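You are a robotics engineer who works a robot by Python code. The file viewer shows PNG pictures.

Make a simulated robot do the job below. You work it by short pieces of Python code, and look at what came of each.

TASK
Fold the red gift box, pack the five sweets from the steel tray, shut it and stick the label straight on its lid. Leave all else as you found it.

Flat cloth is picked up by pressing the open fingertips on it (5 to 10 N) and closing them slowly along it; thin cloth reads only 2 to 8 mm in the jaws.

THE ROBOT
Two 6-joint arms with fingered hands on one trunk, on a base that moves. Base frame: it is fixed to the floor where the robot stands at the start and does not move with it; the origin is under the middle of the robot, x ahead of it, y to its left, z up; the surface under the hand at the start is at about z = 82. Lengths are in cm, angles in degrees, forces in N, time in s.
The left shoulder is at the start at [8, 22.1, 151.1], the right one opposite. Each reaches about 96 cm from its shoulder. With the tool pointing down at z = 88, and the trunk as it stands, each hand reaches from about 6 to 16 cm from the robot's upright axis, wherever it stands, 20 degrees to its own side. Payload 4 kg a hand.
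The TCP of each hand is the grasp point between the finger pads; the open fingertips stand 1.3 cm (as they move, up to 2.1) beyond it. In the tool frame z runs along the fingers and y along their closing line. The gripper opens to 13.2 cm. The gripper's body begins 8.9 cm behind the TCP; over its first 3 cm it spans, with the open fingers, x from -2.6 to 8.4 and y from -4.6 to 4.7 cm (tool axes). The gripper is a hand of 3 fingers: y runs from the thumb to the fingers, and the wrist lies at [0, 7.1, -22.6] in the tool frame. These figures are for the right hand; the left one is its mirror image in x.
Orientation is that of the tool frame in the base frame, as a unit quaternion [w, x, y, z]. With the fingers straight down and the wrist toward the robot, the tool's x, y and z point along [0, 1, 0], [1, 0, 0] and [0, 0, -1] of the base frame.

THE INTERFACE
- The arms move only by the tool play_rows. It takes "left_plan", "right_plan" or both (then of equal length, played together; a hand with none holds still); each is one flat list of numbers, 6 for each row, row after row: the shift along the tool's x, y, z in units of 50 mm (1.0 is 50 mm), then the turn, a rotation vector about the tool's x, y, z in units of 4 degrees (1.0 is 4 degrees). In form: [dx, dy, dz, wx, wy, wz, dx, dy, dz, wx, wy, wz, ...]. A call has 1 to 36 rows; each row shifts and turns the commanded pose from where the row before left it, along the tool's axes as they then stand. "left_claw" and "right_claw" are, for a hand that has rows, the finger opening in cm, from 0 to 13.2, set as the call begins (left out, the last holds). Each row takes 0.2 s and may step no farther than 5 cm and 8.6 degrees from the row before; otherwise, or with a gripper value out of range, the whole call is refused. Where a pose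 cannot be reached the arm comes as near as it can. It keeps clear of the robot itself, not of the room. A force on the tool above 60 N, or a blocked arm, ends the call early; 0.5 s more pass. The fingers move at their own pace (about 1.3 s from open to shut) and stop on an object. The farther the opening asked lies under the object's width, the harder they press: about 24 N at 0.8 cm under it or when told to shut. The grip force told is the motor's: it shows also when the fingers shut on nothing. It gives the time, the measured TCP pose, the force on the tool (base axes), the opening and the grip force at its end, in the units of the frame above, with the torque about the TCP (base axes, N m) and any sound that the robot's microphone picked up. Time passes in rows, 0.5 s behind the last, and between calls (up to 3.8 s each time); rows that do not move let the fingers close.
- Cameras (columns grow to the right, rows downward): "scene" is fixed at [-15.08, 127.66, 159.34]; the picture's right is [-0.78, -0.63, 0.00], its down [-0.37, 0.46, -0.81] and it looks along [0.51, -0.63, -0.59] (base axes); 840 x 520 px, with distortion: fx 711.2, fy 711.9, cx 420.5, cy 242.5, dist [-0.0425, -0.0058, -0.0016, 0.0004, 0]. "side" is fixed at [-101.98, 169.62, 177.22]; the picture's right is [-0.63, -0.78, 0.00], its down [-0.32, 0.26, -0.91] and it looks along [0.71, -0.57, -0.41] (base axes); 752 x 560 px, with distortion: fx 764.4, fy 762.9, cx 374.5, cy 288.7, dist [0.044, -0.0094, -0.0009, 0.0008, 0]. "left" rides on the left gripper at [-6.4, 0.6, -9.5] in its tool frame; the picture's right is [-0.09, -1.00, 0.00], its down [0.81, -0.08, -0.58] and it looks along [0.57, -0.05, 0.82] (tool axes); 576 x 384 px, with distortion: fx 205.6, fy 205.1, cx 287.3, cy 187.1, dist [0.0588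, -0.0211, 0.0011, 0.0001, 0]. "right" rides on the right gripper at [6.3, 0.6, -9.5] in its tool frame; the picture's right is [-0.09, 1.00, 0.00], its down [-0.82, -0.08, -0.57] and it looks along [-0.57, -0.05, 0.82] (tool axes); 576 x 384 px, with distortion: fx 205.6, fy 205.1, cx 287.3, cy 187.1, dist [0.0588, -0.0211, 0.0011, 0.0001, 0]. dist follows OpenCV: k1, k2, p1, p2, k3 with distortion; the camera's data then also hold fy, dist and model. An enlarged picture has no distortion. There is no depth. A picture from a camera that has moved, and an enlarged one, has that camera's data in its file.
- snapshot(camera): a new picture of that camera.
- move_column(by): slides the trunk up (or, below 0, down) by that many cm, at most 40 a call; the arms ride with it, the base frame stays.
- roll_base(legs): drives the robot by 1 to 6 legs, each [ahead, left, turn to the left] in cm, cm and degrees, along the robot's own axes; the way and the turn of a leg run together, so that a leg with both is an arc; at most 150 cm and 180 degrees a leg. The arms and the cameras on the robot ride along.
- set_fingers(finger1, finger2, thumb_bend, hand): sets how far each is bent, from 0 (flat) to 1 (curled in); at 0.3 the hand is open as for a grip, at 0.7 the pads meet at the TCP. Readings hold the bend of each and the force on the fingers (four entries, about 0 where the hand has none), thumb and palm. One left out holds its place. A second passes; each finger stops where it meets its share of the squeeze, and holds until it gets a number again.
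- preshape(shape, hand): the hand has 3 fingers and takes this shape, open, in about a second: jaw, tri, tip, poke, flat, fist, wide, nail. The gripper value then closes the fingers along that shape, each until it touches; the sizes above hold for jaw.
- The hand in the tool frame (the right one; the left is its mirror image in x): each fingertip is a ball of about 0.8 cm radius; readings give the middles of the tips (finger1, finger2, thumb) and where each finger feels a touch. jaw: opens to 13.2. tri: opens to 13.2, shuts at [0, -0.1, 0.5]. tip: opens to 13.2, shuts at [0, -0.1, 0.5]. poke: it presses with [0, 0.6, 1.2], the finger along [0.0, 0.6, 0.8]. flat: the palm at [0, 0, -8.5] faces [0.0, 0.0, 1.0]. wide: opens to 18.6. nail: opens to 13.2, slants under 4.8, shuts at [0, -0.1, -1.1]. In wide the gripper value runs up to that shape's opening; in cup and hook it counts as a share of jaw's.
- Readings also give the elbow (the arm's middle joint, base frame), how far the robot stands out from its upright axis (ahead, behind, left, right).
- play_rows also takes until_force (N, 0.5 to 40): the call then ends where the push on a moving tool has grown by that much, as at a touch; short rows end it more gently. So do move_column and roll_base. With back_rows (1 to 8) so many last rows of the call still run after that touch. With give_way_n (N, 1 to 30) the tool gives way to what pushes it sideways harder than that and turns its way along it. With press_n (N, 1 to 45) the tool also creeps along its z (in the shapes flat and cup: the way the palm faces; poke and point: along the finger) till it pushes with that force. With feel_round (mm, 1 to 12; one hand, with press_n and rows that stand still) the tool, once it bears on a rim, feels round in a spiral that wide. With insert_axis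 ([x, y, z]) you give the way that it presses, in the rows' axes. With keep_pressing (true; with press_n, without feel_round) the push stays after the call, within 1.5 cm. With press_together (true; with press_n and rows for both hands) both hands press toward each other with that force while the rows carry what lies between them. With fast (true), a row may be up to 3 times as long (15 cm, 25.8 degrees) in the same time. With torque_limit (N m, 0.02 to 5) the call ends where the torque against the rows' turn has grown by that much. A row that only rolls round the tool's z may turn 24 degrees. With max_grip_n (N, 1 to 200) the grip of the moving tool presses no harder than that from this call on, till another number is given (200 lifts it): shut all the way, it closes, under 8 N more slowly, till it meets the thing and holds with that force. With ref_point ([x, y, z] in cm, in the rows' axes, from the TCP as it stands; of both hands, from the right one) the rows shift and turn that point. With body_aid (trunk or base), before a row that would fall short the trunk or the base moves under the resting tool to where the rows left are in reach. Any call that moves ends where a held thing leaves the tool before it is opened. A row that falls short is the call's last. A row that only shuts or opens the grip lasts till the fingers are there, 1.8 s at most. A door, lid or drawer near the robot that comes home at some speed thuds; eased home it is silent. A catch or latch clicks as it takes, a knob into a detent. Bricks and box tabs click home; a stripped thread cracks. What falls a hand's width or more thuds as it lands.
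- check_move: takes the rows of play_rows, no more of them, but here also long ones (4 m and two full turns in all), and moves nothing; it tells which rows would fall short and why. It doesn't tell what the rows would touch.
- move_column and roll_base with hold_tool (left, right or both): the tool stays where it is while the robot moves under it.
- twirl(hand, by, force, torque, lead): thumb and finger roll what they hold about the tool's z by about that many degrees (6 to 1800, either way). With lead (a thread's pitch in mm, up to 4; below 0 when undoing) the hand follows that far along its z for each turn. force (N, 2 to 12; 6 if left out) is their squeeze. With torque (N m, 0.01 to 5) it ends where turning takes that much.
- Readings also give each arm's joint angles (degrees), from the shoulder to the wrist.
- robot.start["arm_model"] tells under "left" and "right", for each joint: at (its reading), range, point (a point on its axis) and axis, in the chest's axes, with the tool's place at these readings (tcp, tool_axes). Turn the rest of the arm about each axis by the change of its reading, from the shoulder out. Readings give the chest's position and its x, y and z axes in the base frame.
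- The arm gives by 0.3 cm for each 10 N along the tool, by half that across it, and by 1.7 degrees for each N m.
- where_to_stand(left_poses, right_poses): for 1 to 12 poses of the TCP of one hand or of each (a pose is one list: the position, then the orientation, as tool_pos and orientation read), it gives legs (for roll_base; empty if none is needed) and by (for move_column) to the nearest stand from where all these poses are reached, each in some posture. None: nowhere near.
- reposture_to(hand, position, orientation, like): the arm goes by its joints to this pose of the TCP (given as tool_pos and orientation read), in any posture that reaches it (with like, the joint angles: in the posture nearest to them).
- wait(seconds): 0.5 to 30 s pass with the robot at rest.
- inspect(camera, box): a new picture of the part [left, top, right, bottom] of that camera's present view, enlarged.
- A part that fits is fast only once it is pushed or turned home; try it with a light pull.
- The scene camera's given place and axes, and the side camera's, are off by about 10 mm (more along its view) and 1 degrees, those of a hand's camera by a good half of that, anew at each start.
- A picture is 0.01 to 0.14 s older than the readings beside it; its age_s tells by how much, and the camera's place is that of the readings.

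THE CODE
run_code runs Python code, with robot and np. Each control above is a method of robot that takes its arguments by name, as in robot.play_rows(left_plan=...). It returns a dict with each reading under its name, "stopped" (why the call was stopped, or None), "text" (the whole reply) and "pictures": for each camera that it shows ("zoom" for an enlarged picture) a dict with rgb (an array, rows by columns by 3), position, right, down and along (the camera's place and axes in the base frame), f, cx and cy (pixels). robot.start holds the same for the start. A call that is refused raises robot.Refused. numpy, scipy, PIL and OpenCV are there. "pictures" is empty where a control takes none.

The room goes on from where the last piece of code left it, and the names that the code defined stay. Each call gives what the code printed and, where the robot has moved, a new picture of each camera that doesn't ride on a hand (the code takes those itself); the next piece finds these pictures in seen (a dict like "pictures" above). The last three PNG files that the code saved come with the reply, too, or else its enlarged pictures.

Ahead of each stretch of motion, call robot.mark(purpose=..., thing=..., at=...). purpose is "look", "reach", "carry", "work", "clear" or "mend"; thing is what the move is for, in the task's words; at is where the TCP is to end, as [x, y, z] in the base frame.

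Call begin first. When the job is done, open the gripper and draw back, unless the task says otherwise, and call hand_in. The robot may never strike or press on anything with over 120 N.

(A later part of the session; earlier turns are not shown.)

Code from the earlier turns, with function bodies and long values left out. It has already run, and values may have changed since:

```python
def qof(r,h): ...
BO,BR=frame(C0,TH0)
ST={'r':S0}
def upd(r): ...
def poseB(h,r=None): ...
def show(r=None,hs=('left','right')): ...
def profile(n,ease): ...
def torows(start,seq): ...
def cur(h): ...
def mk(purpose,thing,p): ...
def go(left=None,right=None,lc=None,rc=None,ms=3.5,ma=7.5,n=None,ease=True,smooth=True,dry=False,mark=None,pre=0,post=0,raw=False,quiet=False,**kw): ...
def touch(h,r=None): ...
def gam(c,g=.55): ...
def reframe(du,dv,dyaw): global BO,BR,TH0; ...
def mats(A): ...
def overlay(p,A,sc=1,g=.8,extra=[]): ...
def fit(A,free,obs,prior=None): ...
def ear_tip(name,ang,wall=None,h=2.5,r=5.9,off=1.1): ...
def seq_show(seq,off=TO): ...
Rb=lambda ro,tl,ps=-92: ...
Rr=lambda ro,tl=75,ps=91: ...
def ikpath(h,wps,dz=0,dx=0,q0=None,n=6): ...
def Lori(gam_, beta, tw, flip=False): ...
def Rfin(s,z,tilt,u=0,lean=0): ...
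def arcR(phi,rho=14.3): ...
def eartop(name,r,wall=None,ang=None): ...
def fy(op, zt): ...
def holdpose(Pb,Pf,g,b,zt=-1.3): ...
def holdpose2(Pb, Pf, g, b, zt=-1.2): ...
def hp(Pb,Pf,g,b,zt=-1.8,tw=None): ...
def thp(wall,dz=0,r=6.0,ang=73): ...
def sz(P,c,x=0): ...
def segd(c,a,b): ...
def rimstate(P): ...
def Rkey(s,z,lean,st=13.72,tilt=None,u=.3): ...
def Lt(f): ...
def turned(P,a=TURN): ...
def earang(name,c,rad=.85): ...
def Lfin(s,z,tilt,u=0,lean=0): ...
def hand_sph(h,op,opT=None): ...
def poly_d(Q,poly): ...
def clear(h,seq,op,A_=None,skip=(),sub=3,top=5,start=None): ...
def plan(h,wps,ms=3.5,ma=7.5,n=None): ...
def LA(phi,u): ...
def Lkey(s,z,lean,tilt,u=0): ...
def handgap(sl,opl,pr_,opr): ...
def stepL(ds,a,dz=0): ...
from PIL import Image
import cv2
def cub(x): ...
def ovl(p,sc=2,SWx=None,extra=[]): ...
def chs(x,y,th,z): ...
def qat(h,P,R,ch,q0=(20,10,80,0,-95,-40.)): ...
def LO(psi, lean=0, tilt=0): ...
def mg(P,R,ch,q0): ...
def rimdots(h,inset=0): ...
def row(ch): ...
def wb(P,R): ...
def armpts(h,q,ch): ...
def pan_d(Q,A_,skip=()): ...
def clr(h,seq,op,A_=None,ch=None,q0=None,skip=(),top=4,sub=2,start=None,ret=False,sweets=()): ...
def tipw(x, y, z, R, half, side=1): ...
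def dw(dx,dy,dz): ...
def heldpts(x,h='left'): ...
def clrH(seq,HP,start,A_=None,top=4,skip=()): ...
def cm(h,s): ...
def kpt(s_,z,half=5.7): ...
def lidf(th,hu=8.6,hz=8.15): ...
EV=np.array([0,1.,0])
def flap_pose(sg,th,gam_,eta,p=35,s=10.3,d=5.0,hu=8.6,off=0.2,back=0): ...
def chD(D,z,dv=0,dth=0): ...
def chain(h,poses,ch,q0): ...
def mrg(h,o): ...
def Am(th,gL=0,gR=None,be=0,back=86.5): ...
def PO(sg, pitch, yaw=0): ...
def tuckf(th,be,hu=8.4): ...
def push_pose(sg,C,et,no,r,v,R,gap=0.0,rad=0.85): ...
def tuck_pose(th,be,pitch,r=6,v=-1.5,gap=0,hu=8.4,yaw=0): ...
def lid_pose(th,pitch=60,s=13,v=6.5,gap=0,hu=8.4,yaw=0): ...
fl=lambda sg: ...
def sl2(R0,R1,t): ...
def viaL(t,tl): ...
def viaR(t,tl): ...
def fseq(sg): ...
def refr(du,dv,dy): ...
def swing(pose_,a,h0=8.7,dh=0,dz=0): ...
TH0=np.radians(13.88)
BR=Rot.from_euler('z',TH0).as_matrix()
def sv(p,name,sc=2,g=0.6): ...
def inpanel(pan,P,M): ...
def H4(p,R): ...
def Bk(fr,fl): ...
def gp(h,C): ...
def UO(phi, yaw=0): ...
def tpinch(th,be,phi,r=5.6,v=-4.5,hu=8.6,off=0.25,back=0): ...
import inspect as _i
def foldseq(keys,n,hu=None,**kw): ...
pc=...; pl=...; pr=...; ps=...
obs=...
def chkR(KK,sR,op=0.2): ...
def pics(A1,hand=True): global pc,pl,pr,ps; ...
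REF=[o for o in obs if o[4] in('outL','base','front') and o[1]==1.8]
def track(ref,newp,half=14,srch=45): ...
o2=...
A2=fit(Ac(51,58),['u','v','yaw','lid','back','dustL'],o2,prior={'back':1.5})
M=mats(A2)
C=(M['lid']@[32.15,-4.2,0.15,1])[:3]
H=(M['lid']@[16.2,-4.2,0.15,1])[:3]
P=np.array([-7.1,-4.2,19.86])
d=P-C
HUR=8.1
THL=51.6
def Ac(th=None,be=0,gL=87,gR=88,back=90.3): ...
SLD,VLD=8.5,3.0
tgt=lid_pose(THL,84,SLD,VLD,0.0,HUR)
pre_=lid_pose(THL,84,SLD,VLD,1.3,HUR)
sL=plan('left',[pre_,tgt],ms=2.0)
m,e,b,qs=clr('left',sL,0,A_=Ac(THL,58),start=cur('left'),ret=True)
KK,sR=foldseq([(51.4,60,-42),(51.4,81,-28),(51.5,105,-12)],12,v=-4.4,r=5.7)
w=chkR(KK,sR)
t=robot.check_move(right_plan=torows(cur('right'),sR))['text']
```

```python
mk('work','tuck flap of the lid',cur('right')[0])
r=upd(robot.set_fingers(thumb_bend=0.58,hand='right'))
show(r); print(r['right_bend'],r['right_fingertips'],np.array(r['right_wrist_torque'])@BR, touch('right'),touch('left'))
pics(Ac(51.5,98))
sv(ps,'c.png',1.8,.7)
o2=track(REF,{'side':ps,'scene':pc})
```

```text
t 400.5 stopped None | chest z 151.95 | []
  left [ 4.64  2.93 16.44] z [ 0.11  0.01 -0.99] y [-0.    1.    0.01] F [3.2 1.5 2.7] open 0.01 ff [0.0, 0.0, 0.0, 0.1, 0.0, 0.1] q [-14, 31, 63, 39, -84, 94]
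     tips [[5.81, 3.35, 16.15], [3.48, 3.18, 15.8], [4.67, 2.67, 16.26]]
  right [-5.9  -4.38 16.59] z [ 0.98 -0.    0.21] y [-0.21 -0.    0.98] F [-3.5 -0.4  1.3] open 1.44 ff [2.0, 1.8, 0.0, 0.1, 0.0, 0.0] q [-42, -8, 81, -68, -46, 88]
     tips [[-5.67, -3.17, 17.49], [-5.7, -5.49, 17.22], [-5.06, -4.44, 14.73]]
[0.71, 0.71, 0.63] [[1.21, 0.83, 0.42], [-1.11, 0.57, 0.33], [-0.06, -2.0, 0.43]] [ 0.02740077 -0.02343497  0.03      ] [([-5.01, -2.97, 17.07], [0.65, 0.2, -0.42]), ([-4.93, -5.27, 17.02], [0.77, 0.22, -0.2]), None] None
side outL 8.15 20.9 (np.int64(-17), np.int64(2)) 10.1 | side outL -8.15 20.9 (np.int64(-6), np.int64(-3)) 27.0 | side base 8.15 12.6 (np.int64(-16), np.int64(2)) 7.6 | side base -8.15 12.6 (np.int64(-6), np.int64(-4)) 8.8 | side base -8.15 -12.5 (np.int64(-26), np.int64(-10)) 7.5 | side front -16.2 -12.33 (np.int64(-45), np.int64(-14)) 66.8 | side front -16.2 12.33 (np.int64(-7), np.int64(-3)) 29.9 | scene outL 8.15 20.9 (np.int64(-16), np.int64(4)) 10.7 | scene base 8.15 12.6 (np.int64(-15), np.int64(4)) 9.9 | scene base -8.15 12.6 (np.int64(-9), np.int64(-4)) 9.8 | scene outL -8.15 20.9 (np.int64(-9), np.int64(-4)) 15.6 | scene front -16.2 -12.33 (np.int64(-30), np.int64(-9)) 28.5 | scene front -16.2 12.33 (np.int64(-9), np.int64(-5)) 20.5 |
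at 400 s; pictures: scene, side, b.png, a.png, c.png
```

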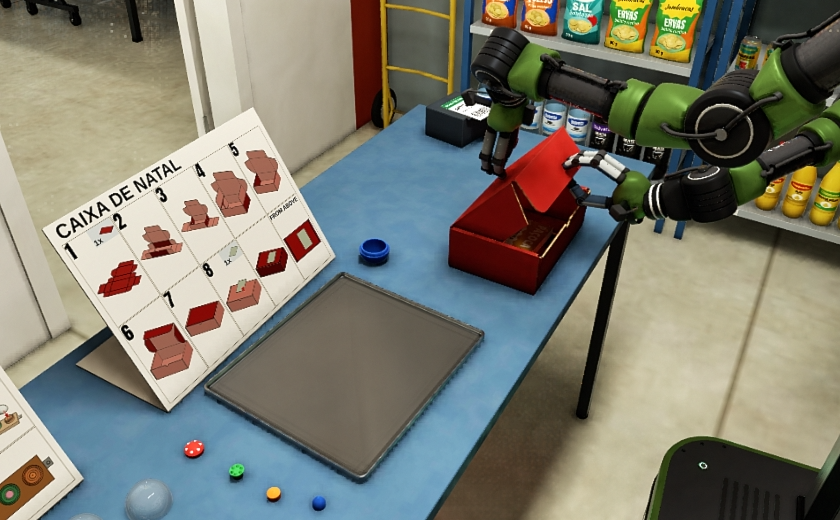

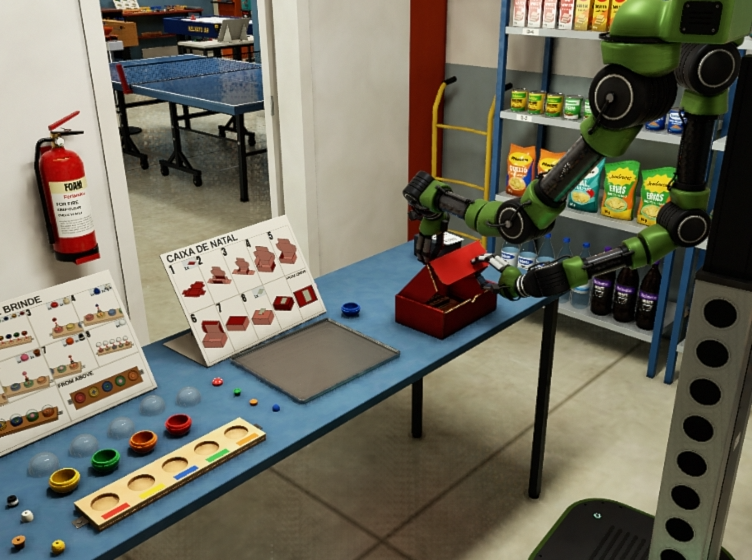

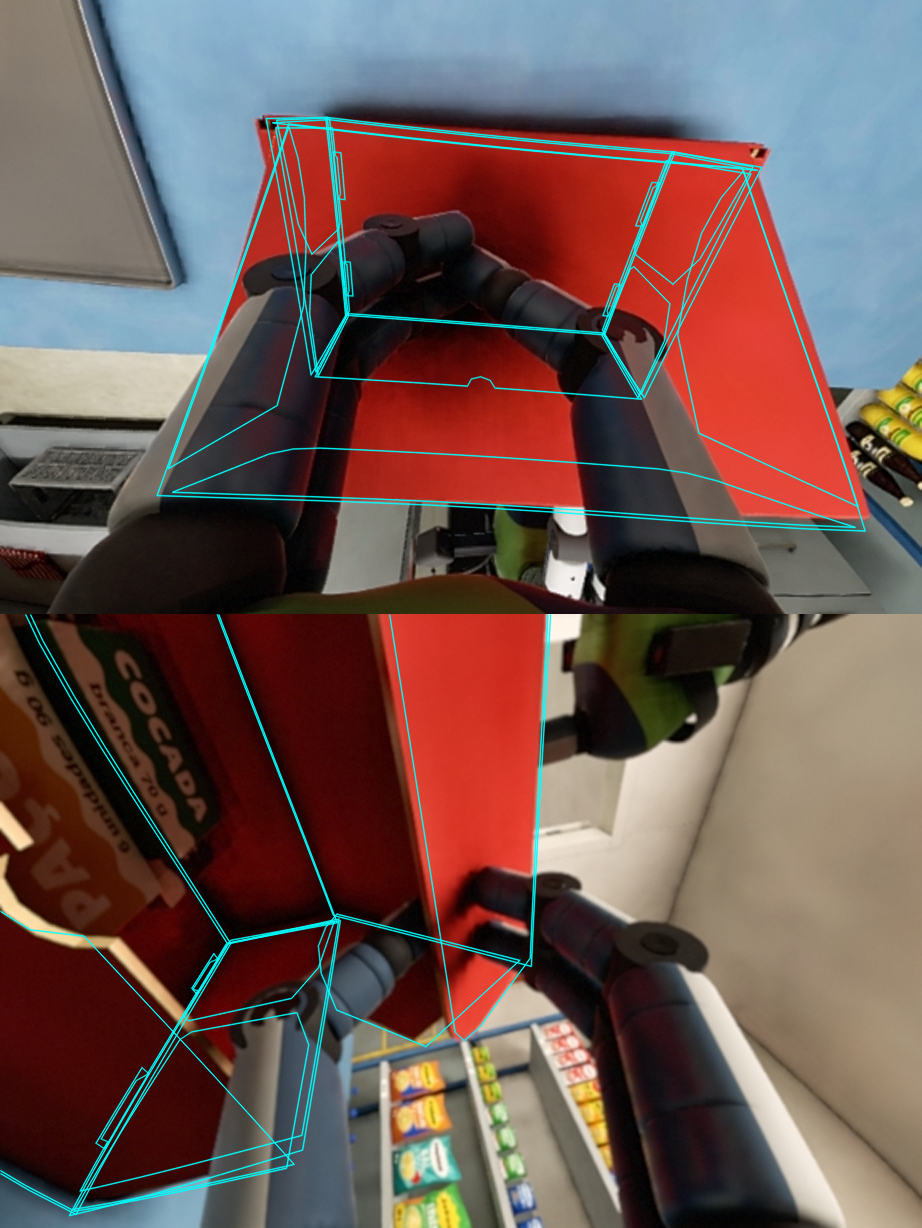

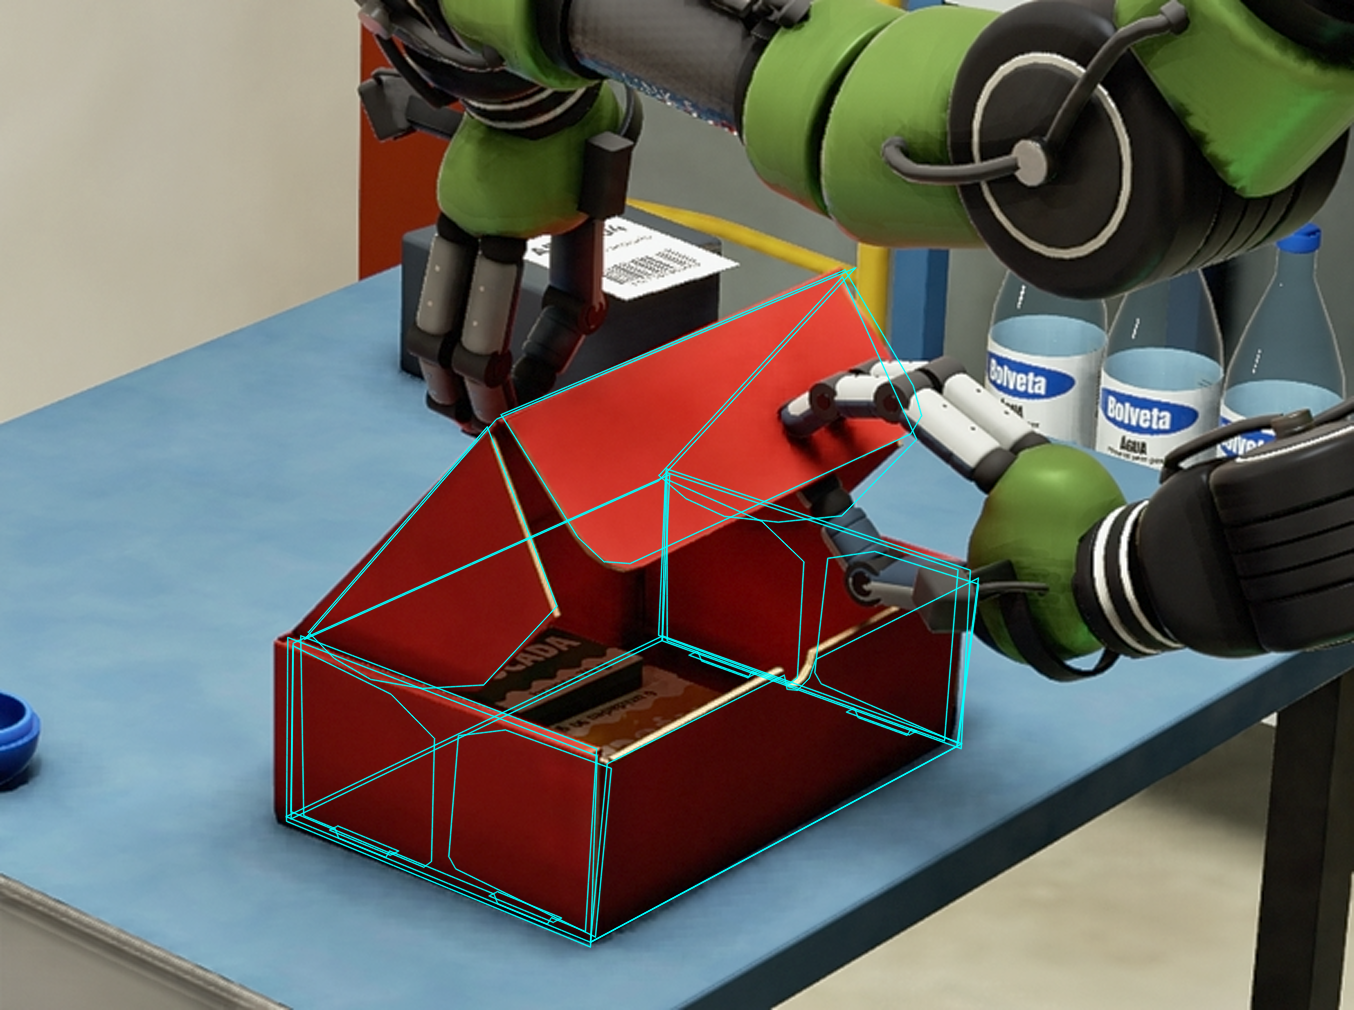

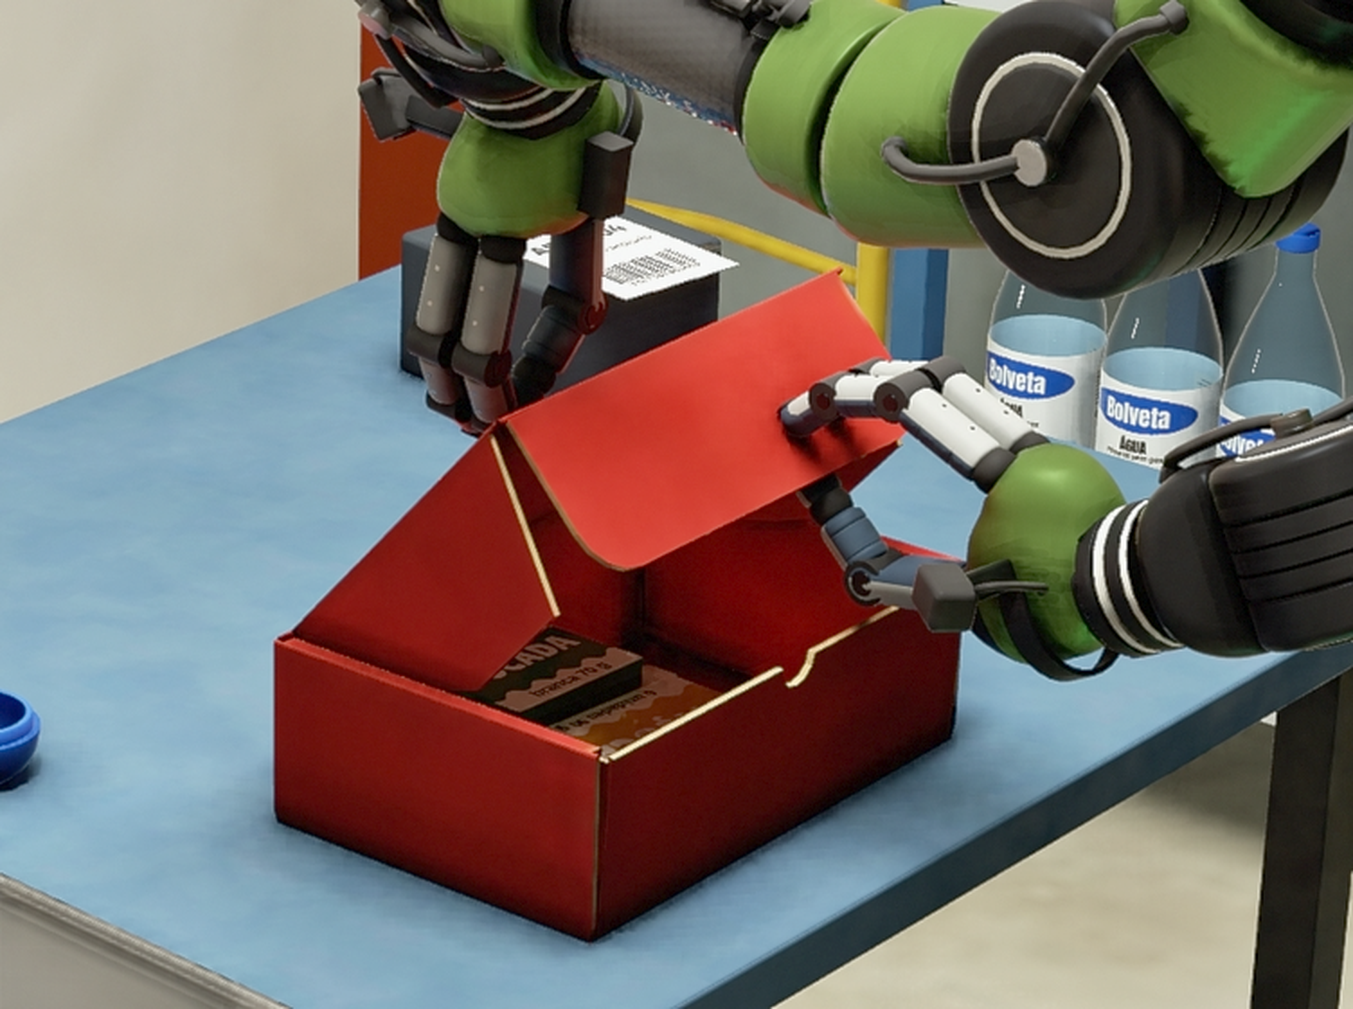

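```python
o3=o2+[(ps,1.8,492,431,'dustL',31.4,11.6),(ps,1.8,557,614,'dustL',29,18.7),(ps,1.8,503,421,'tuck',32.15,11.1),(ps,1.8,840,269,'lid',32.15,-11.6),(ps,1.8,606,761,'front',-16.2,12.33),(pl,1.6,257,120,'outL',8.15,20.9),(pl,1.6,770,148,'outR',8.15,-20.9),(pl,1.6,873,517,'lid',32.15,-11.6)]
A2=fit(Ac(51,98),['u','v','yaw','lid','back','dustL','front'],o3,prior={'back':1.5,'front':1.5})
M=mats(A2); C=(M['lid']@[32.15,-4.3,0.15,1])[:3]; H=(M['lid']@[16.2,-4.3,0.15,1])[:3]
print('H',H.round(2),'C',C.round(2),'theta',180-A2['back']-A2['lid'])
P=np.array([-4.97,-4.2,17.05]); d=P-C; print('r',np.linalg.norm(d),'tuck dir',np.degrees(np.arctan2(d[2],-d[0])))
Image.fromarray(np.vstack([overlay(pl,dict(A2,tuck=99),1.6),overlay(pr,dict(A2,tuck=99),1.6)])).save('b.png')
Image.fromarray(overlay(pc,dict(A2,tuck=99),1.8)).save('c.png')
Image.fromarray(overlay(ps,dict(A2,tuck=99),1.8)).save('a.png')
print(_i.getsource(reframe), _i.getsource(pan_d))
```

```text
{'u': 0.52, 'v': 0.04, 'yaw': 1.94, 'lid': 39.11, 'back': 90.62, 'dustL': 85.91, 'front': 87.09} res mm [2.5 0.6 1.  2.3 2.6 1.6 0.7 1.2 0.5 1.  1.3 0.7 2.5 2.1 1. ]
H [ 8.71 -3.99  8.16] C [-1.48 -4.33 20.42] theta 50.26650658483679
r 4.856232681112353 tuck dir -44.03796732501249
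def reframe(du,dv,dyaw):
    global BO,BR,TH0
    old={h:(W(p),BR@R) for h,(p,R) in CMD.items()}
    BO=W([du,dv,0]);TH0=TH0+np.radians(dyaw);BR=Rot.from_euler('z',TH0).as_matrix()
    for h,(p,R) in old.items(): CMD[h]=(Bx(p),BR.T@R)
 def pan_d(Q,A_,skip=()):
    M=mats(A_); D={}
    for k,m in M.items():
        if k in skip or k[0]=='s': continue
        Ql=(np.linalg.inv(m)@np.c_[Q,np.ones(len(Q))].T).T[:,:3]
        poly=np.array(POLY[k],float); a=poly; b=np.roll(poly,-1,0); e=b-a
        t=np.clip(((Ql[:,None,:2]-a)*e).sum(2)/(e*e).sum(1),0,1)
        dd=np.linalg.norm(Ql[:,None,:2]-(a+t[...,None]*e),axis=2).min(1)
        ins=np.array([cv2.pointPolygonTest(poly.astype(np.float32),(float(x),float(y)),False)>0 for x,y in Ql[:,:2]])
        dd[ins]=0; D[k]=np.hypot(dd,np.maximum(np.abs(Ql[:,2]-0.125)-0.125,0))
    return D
at 400 s; pictures: b.png, c.png, a.png
```

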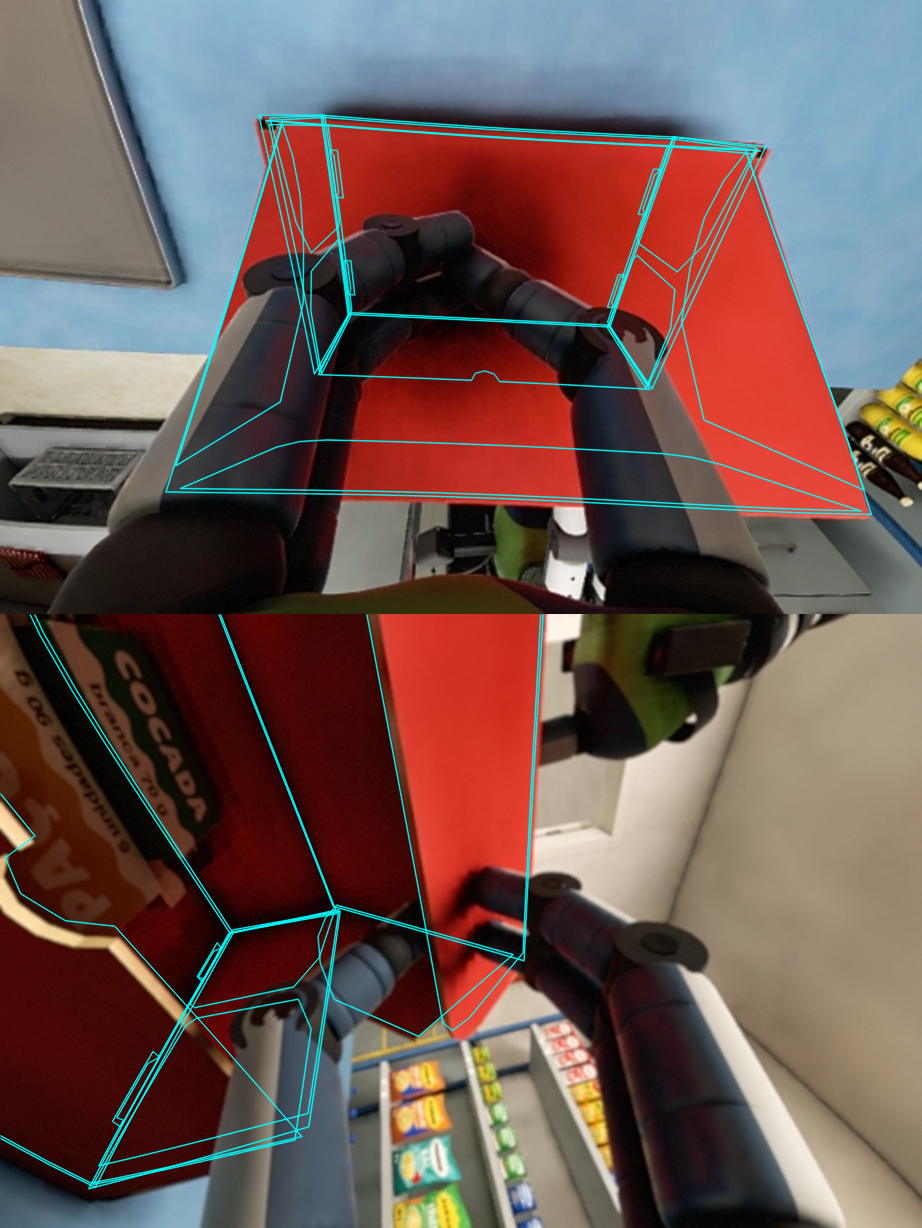

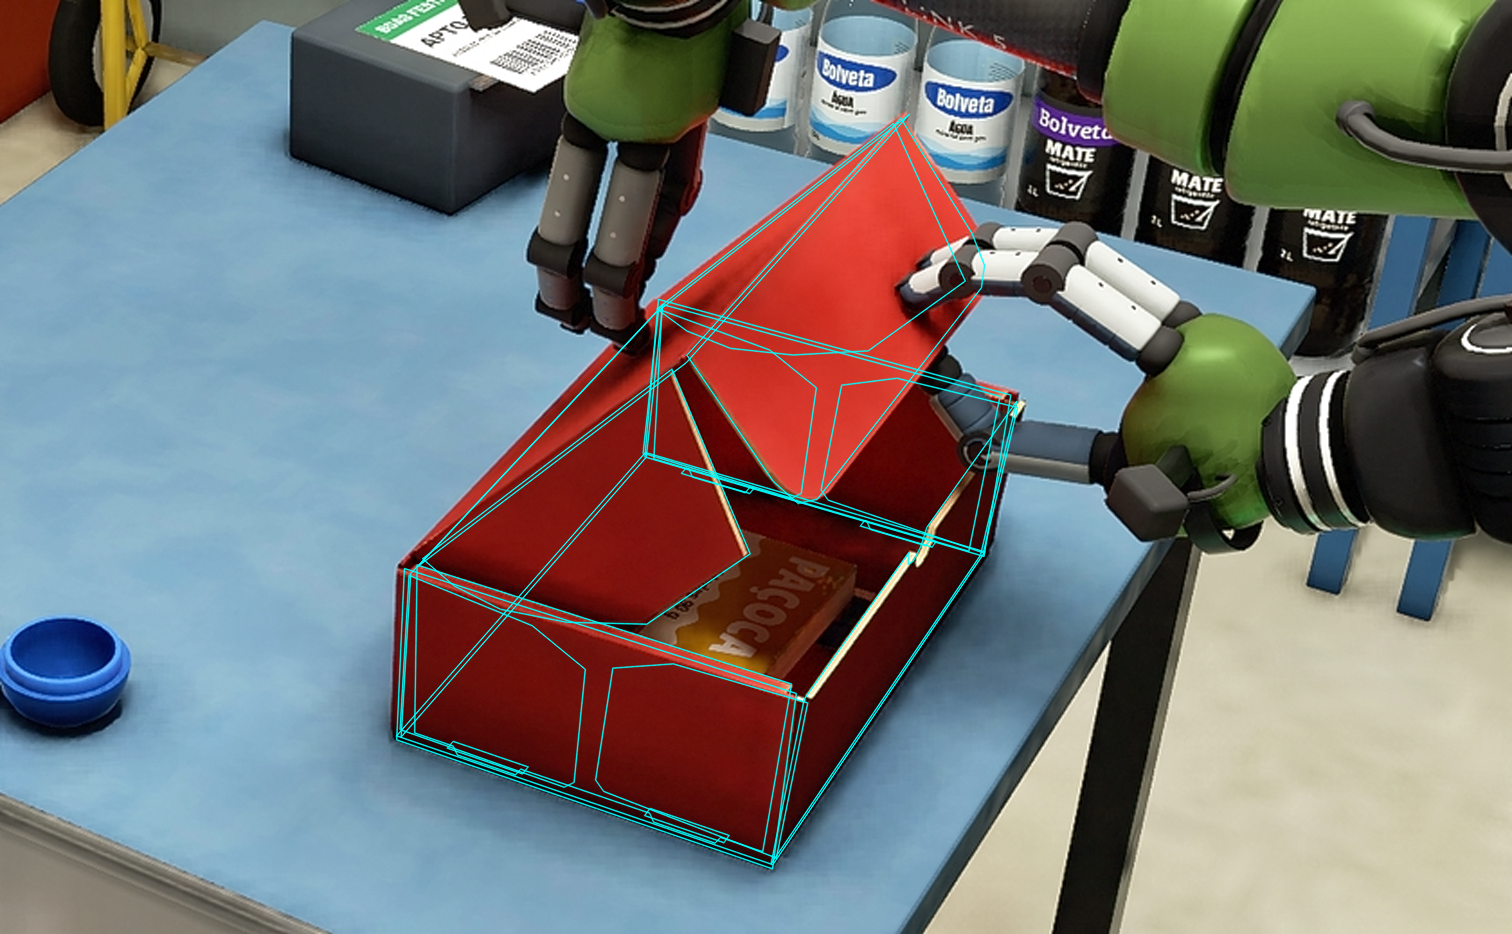

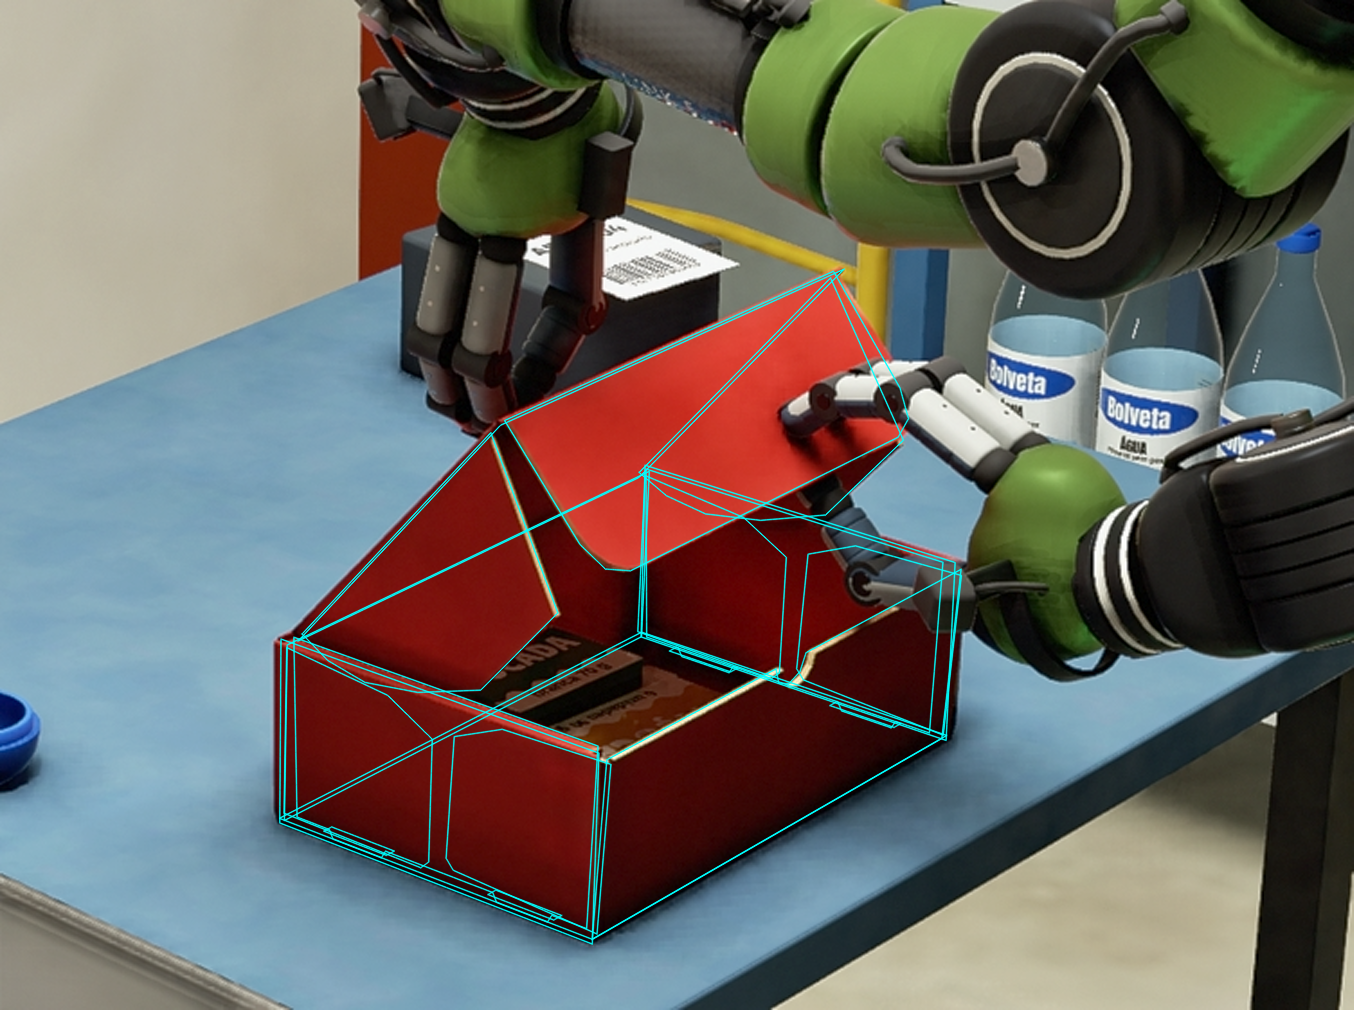

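```python
reframe(0.52,0.04,1.94); print(BO,np.degrees(TH0))
HUR=8.07; THL=50.3
A=dict(A2,u=0,v=0,yaw=0,tuck=99)
def Ac(th=None,be=0,gL=86,gR=88,back=90.5): return Am(THL if th is None else th,gL,gR,be,back)
_hs0=hand_sph if 'OPT' not in globals() else _hs0
OPT={'right':4.0}
def hand_sph(h,op,opT=None): return _hs0(h,op,OPT.get(h) if opT is None else opT)
FT=np.array([0.05,0.70,0.38])
pR,RR=cur('right'); pRm,RRm=poseB('right'); print('cmd',pR.round(2),'meas',pRm.round(2),RR[:,2].round(3))
C,et,no=tuckf(THL,99,HUR); f=pR+RR@FT-C; R0_,D0_=f@et,f@no; VR=(pR+RR@FT)[1]; print('r,d,v',R0_,D0_,VR)
LT=np.array([1.23,0.25,0.51]); pL,RL=cur('left'); pLm,_=poseB('left'); print('cmd',pL.round(2),'meas',pLm.round(2))
H,es,nl=lidf(THL,HUR); f=pL+RL@LT-H; SL0,DL0=f@es,-f@nl; VL=(pL+RL@LT)[1]; print('s,d,v',SL0,DL0,VL, 'meas d',-(pLm+RL@LT-H)@nl)
def rpush(th,be,phi,r,d=None,v=None,yaw=0):
    C,et,no=tuckf(th,be,HUR); R=UO(phi,yaw); return C+et*r+no*(D0_ if d is None else d)+EV*(VR if v is None else v)-R@FT,R
def lpush(th,s=None,d=None,R=None,v=None):
    H,es,nl=lidf(th,HUR); R=RL if R is None else R; return H+es*(SL0 if s is None else s)-nl*(DL0 if d is None else d)+EV*(VL if v is None else v)-R@LT,R
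def both(keys,n,wt=(1,.3,.5,0,0)):
    K=np.array(keys,float); d=np.r_[0,np.cumsum(np.abs(np.diff(K,axis=0))@np.array(wt))]; d/=d[-1]
    fr=profile(n,True)[0]; KK=np.array([np.interp(fr,d,K[:,j]) for j in range(K.shape[1])]).T
    return KK,[lpush(k[0]) for k in KK],[rpush(k[0],k[1],k[2],k[3],yaw=k[4]) for k in KK]
def chk2(KK,sL,sR,verb=True):
    qL=qof(ST['r'],'left'); qR=qof(ST['r'],'right'); worst=[]
    for k,a,b in zip(KK,sL,sR):
        Ak=Ac(k[0],k[1])
        m1,e1,b1,q1=clr('left',[a],0,A_=Ak,q0=qL,skip=('lid',),ret=True); qL=q1[-1]
        m2,e2,b2,q2=clr('right',[b],0,A_=Ak,q0=qR,skip=('tuck',),ret=True); qR=q2[-1]
        nm,S,rad=hand_sph('right',0); dt=pan_d(b[0]+S@b[1].T,Ak)['tuck']-rad; jj=[j for j in range(len(nm)) if j>1]; j=min(jj,key=lambda j:dt[j])
        g=handgap([a],0,b,0)[0][0]
        worst.append((m1,m2,max(e1,e2),b1[0][1][0],b2[0][1][0],g,dt[j]))
        if verb: print(k.round(1),a[0].round(1),b[0].round(1),round(m1),round(m2),round(max(e1,e2),2),b1[0][0],b1[0][1][:2],b2[0][0],b2[0][1][:2],'tuck',nm[j],round(dt[j],1),'gap',g,qR.round().astype(int).tolist())
    return np.array(worst)
KK,sL,sR=both([(50.3,99,-12,R0_,-1.9),(48,102,12,R0_-.3,0),(40,105,30,R0_-.5,0),(32,106,35,R0_-.55,0),(24.5,106,35,R0_-.55,0)],20)
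w=chk2(KK,sL,sR)
```

```text
[37.28036488 29.88182664 81.94      ] 8.789199657207817
cmd [-6.41 -4.23 16.24] meas [-6.57 -4.2  16.59] [ 0.978 -0.033  0.208]
r,d,v 5.257188145507779 0.7478417805136103 -4.183123498190801
cmd [ 4.32  2.82 16.03] meas [ 4.22  2.75 16.44]
s,d,v 8.717058384113942 0.8479208176261893 3.1050003736484637 meas d 1.0329741047366718
[50.1 99.3 -9.8  5.2 -1.7] [ 4.3  2.8 16. ] [-6.4 -4.2 16.2] 31 15 0.0 tuck (3.6, 'fprox') front (1.3, 'tprox') tuck ttip 1.0 gap 8.3 [-41, -8, 82, -63, -46, 83]
[49.7 99.8 -5.4  5.2 -1.4] [ 4.2  2.8 16. ] [-6.5 -4.2 16.1] 31 14 0.0 tuck (3.6, 'fprox') front (1.7, 'tprox') tuck ttip 0.8 gap 8.3 [-41, -9, 86, -55, -48, 75]
[ 49.2 100.4  -1.    5.1  -1. ] [ 4.2  2.8 15.9] [-6.5 -4.2 16. ] 31 14 0.0 tuck (3.7, 'fprox') front (2.2, 'tmid') tuck ttip 0.6 gap 8.2 [-40, -9, 89, -47, -50, 67]
[ 48.8 100.9   3.4   5.1  -0.7] [ 4.1  2.8 15.9] [-6.6 -4.2 16. ] 31 14 0.0 tuck (3.7, 'fprox') front (2.5, 'tmid') tuck ttip 0.4 gap 8.2 [-39, -9, 92, -40, -53, 61]
[ 48.4 101.5   7.8   5.   -0.3] [ 4.1  2.8 15.9] [-6.6 -4.2 15.9] 31 14 0.0 tuck (3.7, 'fprox') front (2.8, 'tmid') tuck ttip 0.2 gap 8.2 [-38, -9, 95, -33, -57, 55]
[ 47.9 102.   12.1   5.    0. ] [ 4.   2.8 15.8] [-6.7 -4.2 15.9] 31 14 0.0 tuck (3.8, 'fprox') front (3.1, 'tmid') tuck ttip 0.1 gap 8.1 [-37, -9, 97, -28, -61, 50]
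[ 46.7 102.5  14.9   4.9   0. ] [ 3.9  2.8 15.7] [-6.8 -4.2 15.6] 31 14 0.0 tuck (3.9, 'fprox') front (3.0, 'tmid') tuck ttip -0.0 gap 8.2 [-37, -9, 98, -25, -64, 48]
[ 45.5 103.   17.7   4.9   0. ] [ 3.7  2.8 15.6] [-7.  -4.2 15.3] 31 15 0.0 tuck (4.0, 'fprox') front (2.9, 'tmid') tuck ttip 0.0 gap 8.2 [-36, -8, 99, -22, -67, 46]
[ 44.2 103.4  20.5   4.9   0. ] [ 3.6  2.8 15.5] [-7.1 -4.2 15. ] 31 15 0.0 tuck (4.1, 'fprox') front (2.8, 'tmid') tuck ttip 0.0 gap 8.2 [-35, -8, 99, -20, -70, 44]
[ 43.  103.9  23.3   4.8   0. ] [ 3.4  2.8 15.3] [-7.3 -4.2 14.7] 31 16 0.0 tuck (4.2, 'fprox') front (2.7, 'ttip') tuck ttip 0.1 gap 8.2 [-35, -7, 100, -18, -72, 42]
[ 41.7 104.4  26.1   4.8   0. ] [ 3.3  2.8 15.2] [-7.4 -4.2 14.4] 31 17 0.0 tuck (4.3, 'fprox') front (2.6, 'ttip') tuck ttip 0.2 gap 8.2 [-34, -6, 100, -15, -75, 40]
[ 40.5 104.8  28.9   4.8   0. ] [ 3.2  2.8 15.1] [-7.5 -4.2 14.1] 32 17 0.0 tuck (4.4, 'fprox') front (2.4, 'ttip') tuck ttip 0.3 gap 8.0 [-33, -6, 100, -13, -78, 39]
[ 38.7 105.2  30.8   4.7   0. ] [ 3.   2.8 14.9] [-7.7 -4.2 13.7] 32 18 0.0 tuck (4.5, 'fprox') front (2.0, 'ttip') tuck ftip 0.4 gap 8.0 [-33, -5, 100, -12, -80, 38]
[ 36.7 105.4  32.1   4.7   0. ] [ 2.7  2.8 14.7] [-7.9 -4.2 13.2] 32 18 0.01 tuck (4.7, 'fprox') front (1.5, 'ttip') tuck ftip 0.3 gap 8.0 [-33, -5, 99, -11, -80, 38]
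[ 34.6 105.7  33.4   4.7   0. ] [ 2.5  2.8 14.4] [-8.  -4.2 12.6] 32 18 0.01 tuck (4.9, 'fprox') front (1.1, 'ttip') tuck ftip 0.2 gap 8.0 [-33, -5, 99, -10, -81, 38]
[ 32.5 105.9  34.7   4.7   0. ] [ 2.3  2.8 14.2] [-8.2 -4.2 12.1] 32 19 0.01 tuck (5.1, 'fprox') front (0.7, 'ttip') tuck ftip 0.2 gap 8.0 [-32, -4, 98, -9, -81, 38]
[ 29.9 106.   35.    4.7   0. ] [ 2.1  2.8 13.9] [-8.4 -4.2 11.4] 32 19 0.01 dustL (5.1, 'fmid') front (0.3, 'ttip') tuck ftip 0.1 gap 8.1 [-32, -4, 97, -9, -81, 38]
[ 27.1 106.   35.    4.7   0. ] [ 1.9  2.8 13.5] [-8.5 -4.2 10.6] 33 19 0.01 dustL (5.2, 'fmid') front (0.3, 'ttip') tuck ftip 0.0 gap 8.1 [-32, -4, 96, -9, -80, 38]
[ 25.3 106.   35.    4.7   0. ] [ 1.7  2.8 13.3] [-8.6 -4.2 10.1] 33 19 0.0 dustL (5.2, 'fmid') front (0.4, 'ttip') tuck ftip 0.0 gap 8.1 [-33, -4, 95, -9, -79, 38]
[ 24.5 106.   35.    4.7   0. ] [ 1.7  2.8 13.2] [-8.6 -4.2  9.9] 33 19 0.0 dustL (5.2, 'fmid') front (0.4, 'ttip') tuck ftip -0.0 gap 8.1 [-33, -4, 94, -9, -78, 38]
at 400 s; pictures: none, as the robot has not moved
```

```python
OPT['right']=6.0
KK,sL,sR=both([(50.3,99,-12,R0_,-1.9),(49,101,12,R0_-.3,0),(43,104,30,R0_-.5,0),(34,106,36,R0_-.55,0),(24.5,106,36,R0_-.55,0)],20)
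w=chk2(KK,sL,sR)
clr('right',[cur('right')],0,A_=Ac(THL,99))
```

```text
[50.2 99.2 -9.6  5.2 -1.7] [ 4.3  2.8 16. ] [-6.4 -4.2 16.2] 31 15 0.0 tuck (3.6, 'fprox') front (1.0, 'tprox') tuck ftip 1.0 gap 8.3 [-41, -8, 82, -63, -46, 83]
[49.9 99.6 -4.7  5.2 -1.3] [ 4.3  2.8 16. ] [-6.5 -4.2 16.2] 31 14 0.0 tuck (3.6, 'fprox') front (1.6, 'tprox') tuck ftip 1.0 gap 8.3 [-41, -9, 86, -53, -48, 73]
[ 49.6 100.    0.1   5.1  -0.9] [ 4.2  2.8 16. ] [-6.5 -4.2 16.2] 31 14 0.0 tuck (3.6, 'fprox') front (2.0, 'tmid') tuck ftip 1.0 gap 8.2 [-40, -9, 90, -45, -51, 65]
[ 49.4 100.4   5.    5.   -0.6] [ 4.2  2.8 16. ] [-6.5 -4.2 16.2] 31 13 0.0 tuck (3.7, 'fprox') front (2.4, 'tmid') tuck ftip 0.9 gap 8.2 [-39, -10, 94, -37, -55, 58]
[ 49.1 100.8   9.9   5.   -0.2] [ 4.2  2.8 15.9] [-6.6 -4.2 16.2] 31 14 0.0 tuck (3.7, 'fprox') front (2.8, 'tmid') tuck ftip 0.9 gap 8.1 [-38, -9, 97, -31, -59, 52]
[ 48.4 101.3  13.8   4.9   0. ] [ 4.1  2.8 15.9] [-6.7 -4.2 16. ] 31 14 0.0 tuck (3.7, 'fprox') front (2.9, 'tmid') tuck ftip 0.9 gap 8.1 [-37, -9, 98, -26, -63, 48]
[ 47.3 101.8  17.    4.9   0. ] [ 3.9  2.8 15.8] [-6.8 -4.2 15.8] 31 15 0.0 tuck (3.8, 'fprox') front (2.8, 'ttip') tuck ftip 0.8 gap 8.1 [-36, -8, 99, -23, -67, 46]
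[ 46.3 102.4  20.1   4.9   0. ] [ 3.8  2.8 15.7] [-6.9 -4.2 15.6] 31 15 0.0 tuck (3.9, 'fprox') front (2.7, 'ttip') tuck ftip 0.7 gap 8.2 [-35, -8, 100, -20, -70, 43]
[ 45.2 102.9  23.3   4.8   0. ] [ 3.7  2.8 15.6] [-7.  -4.2 15.3] 31 16 0.0 tuck (4.0, 'fprox') front (2.6, 'ttip') tuck ftip 0.7 gap 8.1 [-35, -7, 101, -17, -73, 41]
[ 44.2 103.4  26.5   4.8   0. ] [ 3.6  2.8 15.5] [-7.2 -4.2 15.1] 31 17 0.0 tuck (4.1, 'fprox') front (2.4, 'ttip') tuck ftip 0.6 gap 8.1 [-34, -6, 101, -15, -77, 40]
[ 43.1 104.   29.7   4.8   0. ] [ 3.4  2.8 15.4] [-7.3 -4.2 14.9] 31 18 0.0 tuck (4.2, 'fprox') front (2.3, 'ttip') tuck ftip 0.5 gap 8.0 [-33, -5, 101, -13, -80, 38]
[ 41.2 104.4  31.2   4.7   0. ] [ 3.2  2.8 15.2] [-7.5 -4.2 14.4] 31 18 0.01 tuck (4.3, 'fprox') front (1.9, 'ttip') tuck ftip 0.4 gap 7.9 [-33, -5, 101, -11, -81, 38]
[ 39.2 104.9  32.6   4.7   0. ] [ 3.   2.8 14.9] [-7.7 -4.2 13.9] 32 19 0.01 tuck (4.5, 'fprox') front (1.5, 'ttip') tuck ftip 0.4 gap 7.9 [-32, -4, 100, -11, -82, 37]
[ 37.2 105.3  33.9   4.7   0. ] [ 2.8  2.8 14.7] [-7.8 -4.2 13.3] 32 19 0.01 tuck (4.7, 'fprox') front (1.1, 'ttip') tuck ftip 0.3 gap 7.9 [-32, -4, 100, -10, -83, 37]
[ 35.2 105.7  35.2   4.7   0. ] [ 2.6  2.8 14.5] [-8.  -4.2 12.8] 32 19 0.01 tuck (4.8, 'fprox') front (0.9, 'ttip') tuck ftip 0.2 gap 7.9 [-32, -4, 99, -9, -83, 37]
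[ 32.8 106.   36.    4.7   0. ] [ 2.4  2.8 14.2] [-8.2 -4.2 12.2] 32 19 0.01 tuck (5.0, 'fprox') front (0.7, 'ttip') tuck ftip 0.1 gap 7.9 [-32, -4, 98, -8, -83, 37]
[ 30.  106.   36.    4.7   0. ] [ 2.1  2.8 13.9] [-8.4 -4.2 11.4] 32 19 0.01 dustL (5.1, 'fmid') front (0.7, 'ttip') tuck ftip 0.1 gap 8.0 [-32, -4, 97, -8, -82, 37]
[ 27.2 106.   36.    4.7   0. ] [ 1.9  2.8 13.5] [-8.5 -4.2 10.6] 33 19 0.01 dustL (5.2, 'fmid') front (0.9, 'ttip') tuck ftip 0.0 gap 8.0 [-32, -4, 96, -9, -81, 38]
[ 25.3 106.   36.    4.7   0. ] [ 1.7  2.8 13.3] [-8.6 -4.2 10.1] 33 19 0.0 dustL (5.2, 'fmid') front (1.0, 'ttip') tuck ftip -0.0 gap 8.1 [-32, -4, 95, -9, -80, 38]
[ 24.5 106.   36.    4.7   0. ] [ 1.7  2.8 13.2] [-8.6 -4.2  9.9] 33 19 0.0 dustL (5.2, 'fmid') front (1.1, 'ttip') tuck ftip -0.0 gap 8.1 [-32, -4, 95, -9, -79, 38]
right 1 marg 16 err 0.01 q [-42, -7, 80, -68, -46, 87] [-42, -7, 80, -68, -46, 87] [('tuck', (-0.1, 'ftip', 0.0)), ('front', (0.7, 'tprox', 0.0)), ('lid', (4.2, 'ftip', 0.0)), ('dustR', (5.8, 'ftip', 0.0))]
at 400 s; pictures: none, as the robot has not moved
```

```python
KK,sL,sR=both([(50.3,99,-12,R0_,-1.9),(49,101,12,R0_-.3,0),(43,104,29,R0_-.45,0),(35,106,35,R0_-.5,0),(31,106,35,R0_-.5,0)],17)
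w=chk2(KK,sL,sR,False); print(w.min(0).round(2),w.max(0).round(2))
t=robot.check_move(left_plan=torows(cur('left'),sL),right_plan=torows(cur('right'),sR))['text']; print(t[:60])
if w[:,:2].min()>5 and w[:,2].max()<.1 and w[:,3:6].min()>0.45 and t.startswith('every row'):
    mk('work','lid of the gift box',sR[-1][0])
    r=upd(robot.set_fingers(thumb_bend=0.53,hand='right')); print(r['right_bend'],r['right_fingertips'],r['right_finger forces'],r['right_force'])
    if r['right_fingertips'][2][1]<-3.2 and r['right_finger forces'][4]<2:
        r=go(left=sL,right=sR,raw=True,post=2,mark=('work','lid of the gift box','left'))
        print(r['right_fingertips'],touch('right'),touch('left'))
        pics(Ac(31,106)); sv(ps,'c.png',1.8,.7)
```

```text
[31.31 13.5   0.    3.6   0.6   7.9   0.13] [3.220e+01 1.896e+01 1.000e-02 5.100e+00 2.900e+00 8.300e+00 9.900e-01]
every row is in reach
left fingertips at the last pose, as n
[0.71, 0.71, 0.56] [[1.21, 0.83, 0.42], [-1.11, 0.57, 0.33], [0.05, -3.37, 0.55]] [2.1, 1.8, 0.1, 0.1, 0.1, 0.1] [-2.7, -1.9, 1.8]
t 403.3 stopped stopped in row 8 (right hand): the held thing left the tool; the commanded pose is now the measured one | chest z 151.94 | []
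  left [ 3.94  2.76 15.98] z [ 0.11  0.   -0.99] y [0.03 1.   0.01] F [ 0.4 -1.3  0.6] open 0.01 ff [0.0, 0.0, 0.0, 0.0, 0.0, 0.1] q [-14, 31, 64, 39, -84, 94]
     tips [[5.12, 3.14, 15.68], [2.78, 3.05, 15.34], [3.96, 2.5, 15.8]]
  right [-6.74 -3.95 16.48] z [ 0.98 -0.   -0.2 ] y [ 0.2  -0.    0.98] F [-3.4  0.   0.7] open 2.98 ff [1.1, 2.3, 0.0, 0.0, 0.0, 0.0] q [-38, -10, 99, -29, -62, 50]
     tips [[-6.27, -2.77, 16.97], [-6.4, -5.19, 16.88], [-7.13, -3.89, 12.81]]
[[1.18, 0.57, 0.36], [-1.24, 0.47, 0.26], [0.04, -3.67, 0.37]] [([-5.37, -2.5, 16.56], [0.9, 0.27, -0.41]), ([-5.52, -4.83, 16.61], [0.87, 0.36, -0.27]), None] None
at 403 s; pictures: scene, side, b.png, a.png, c.png
```

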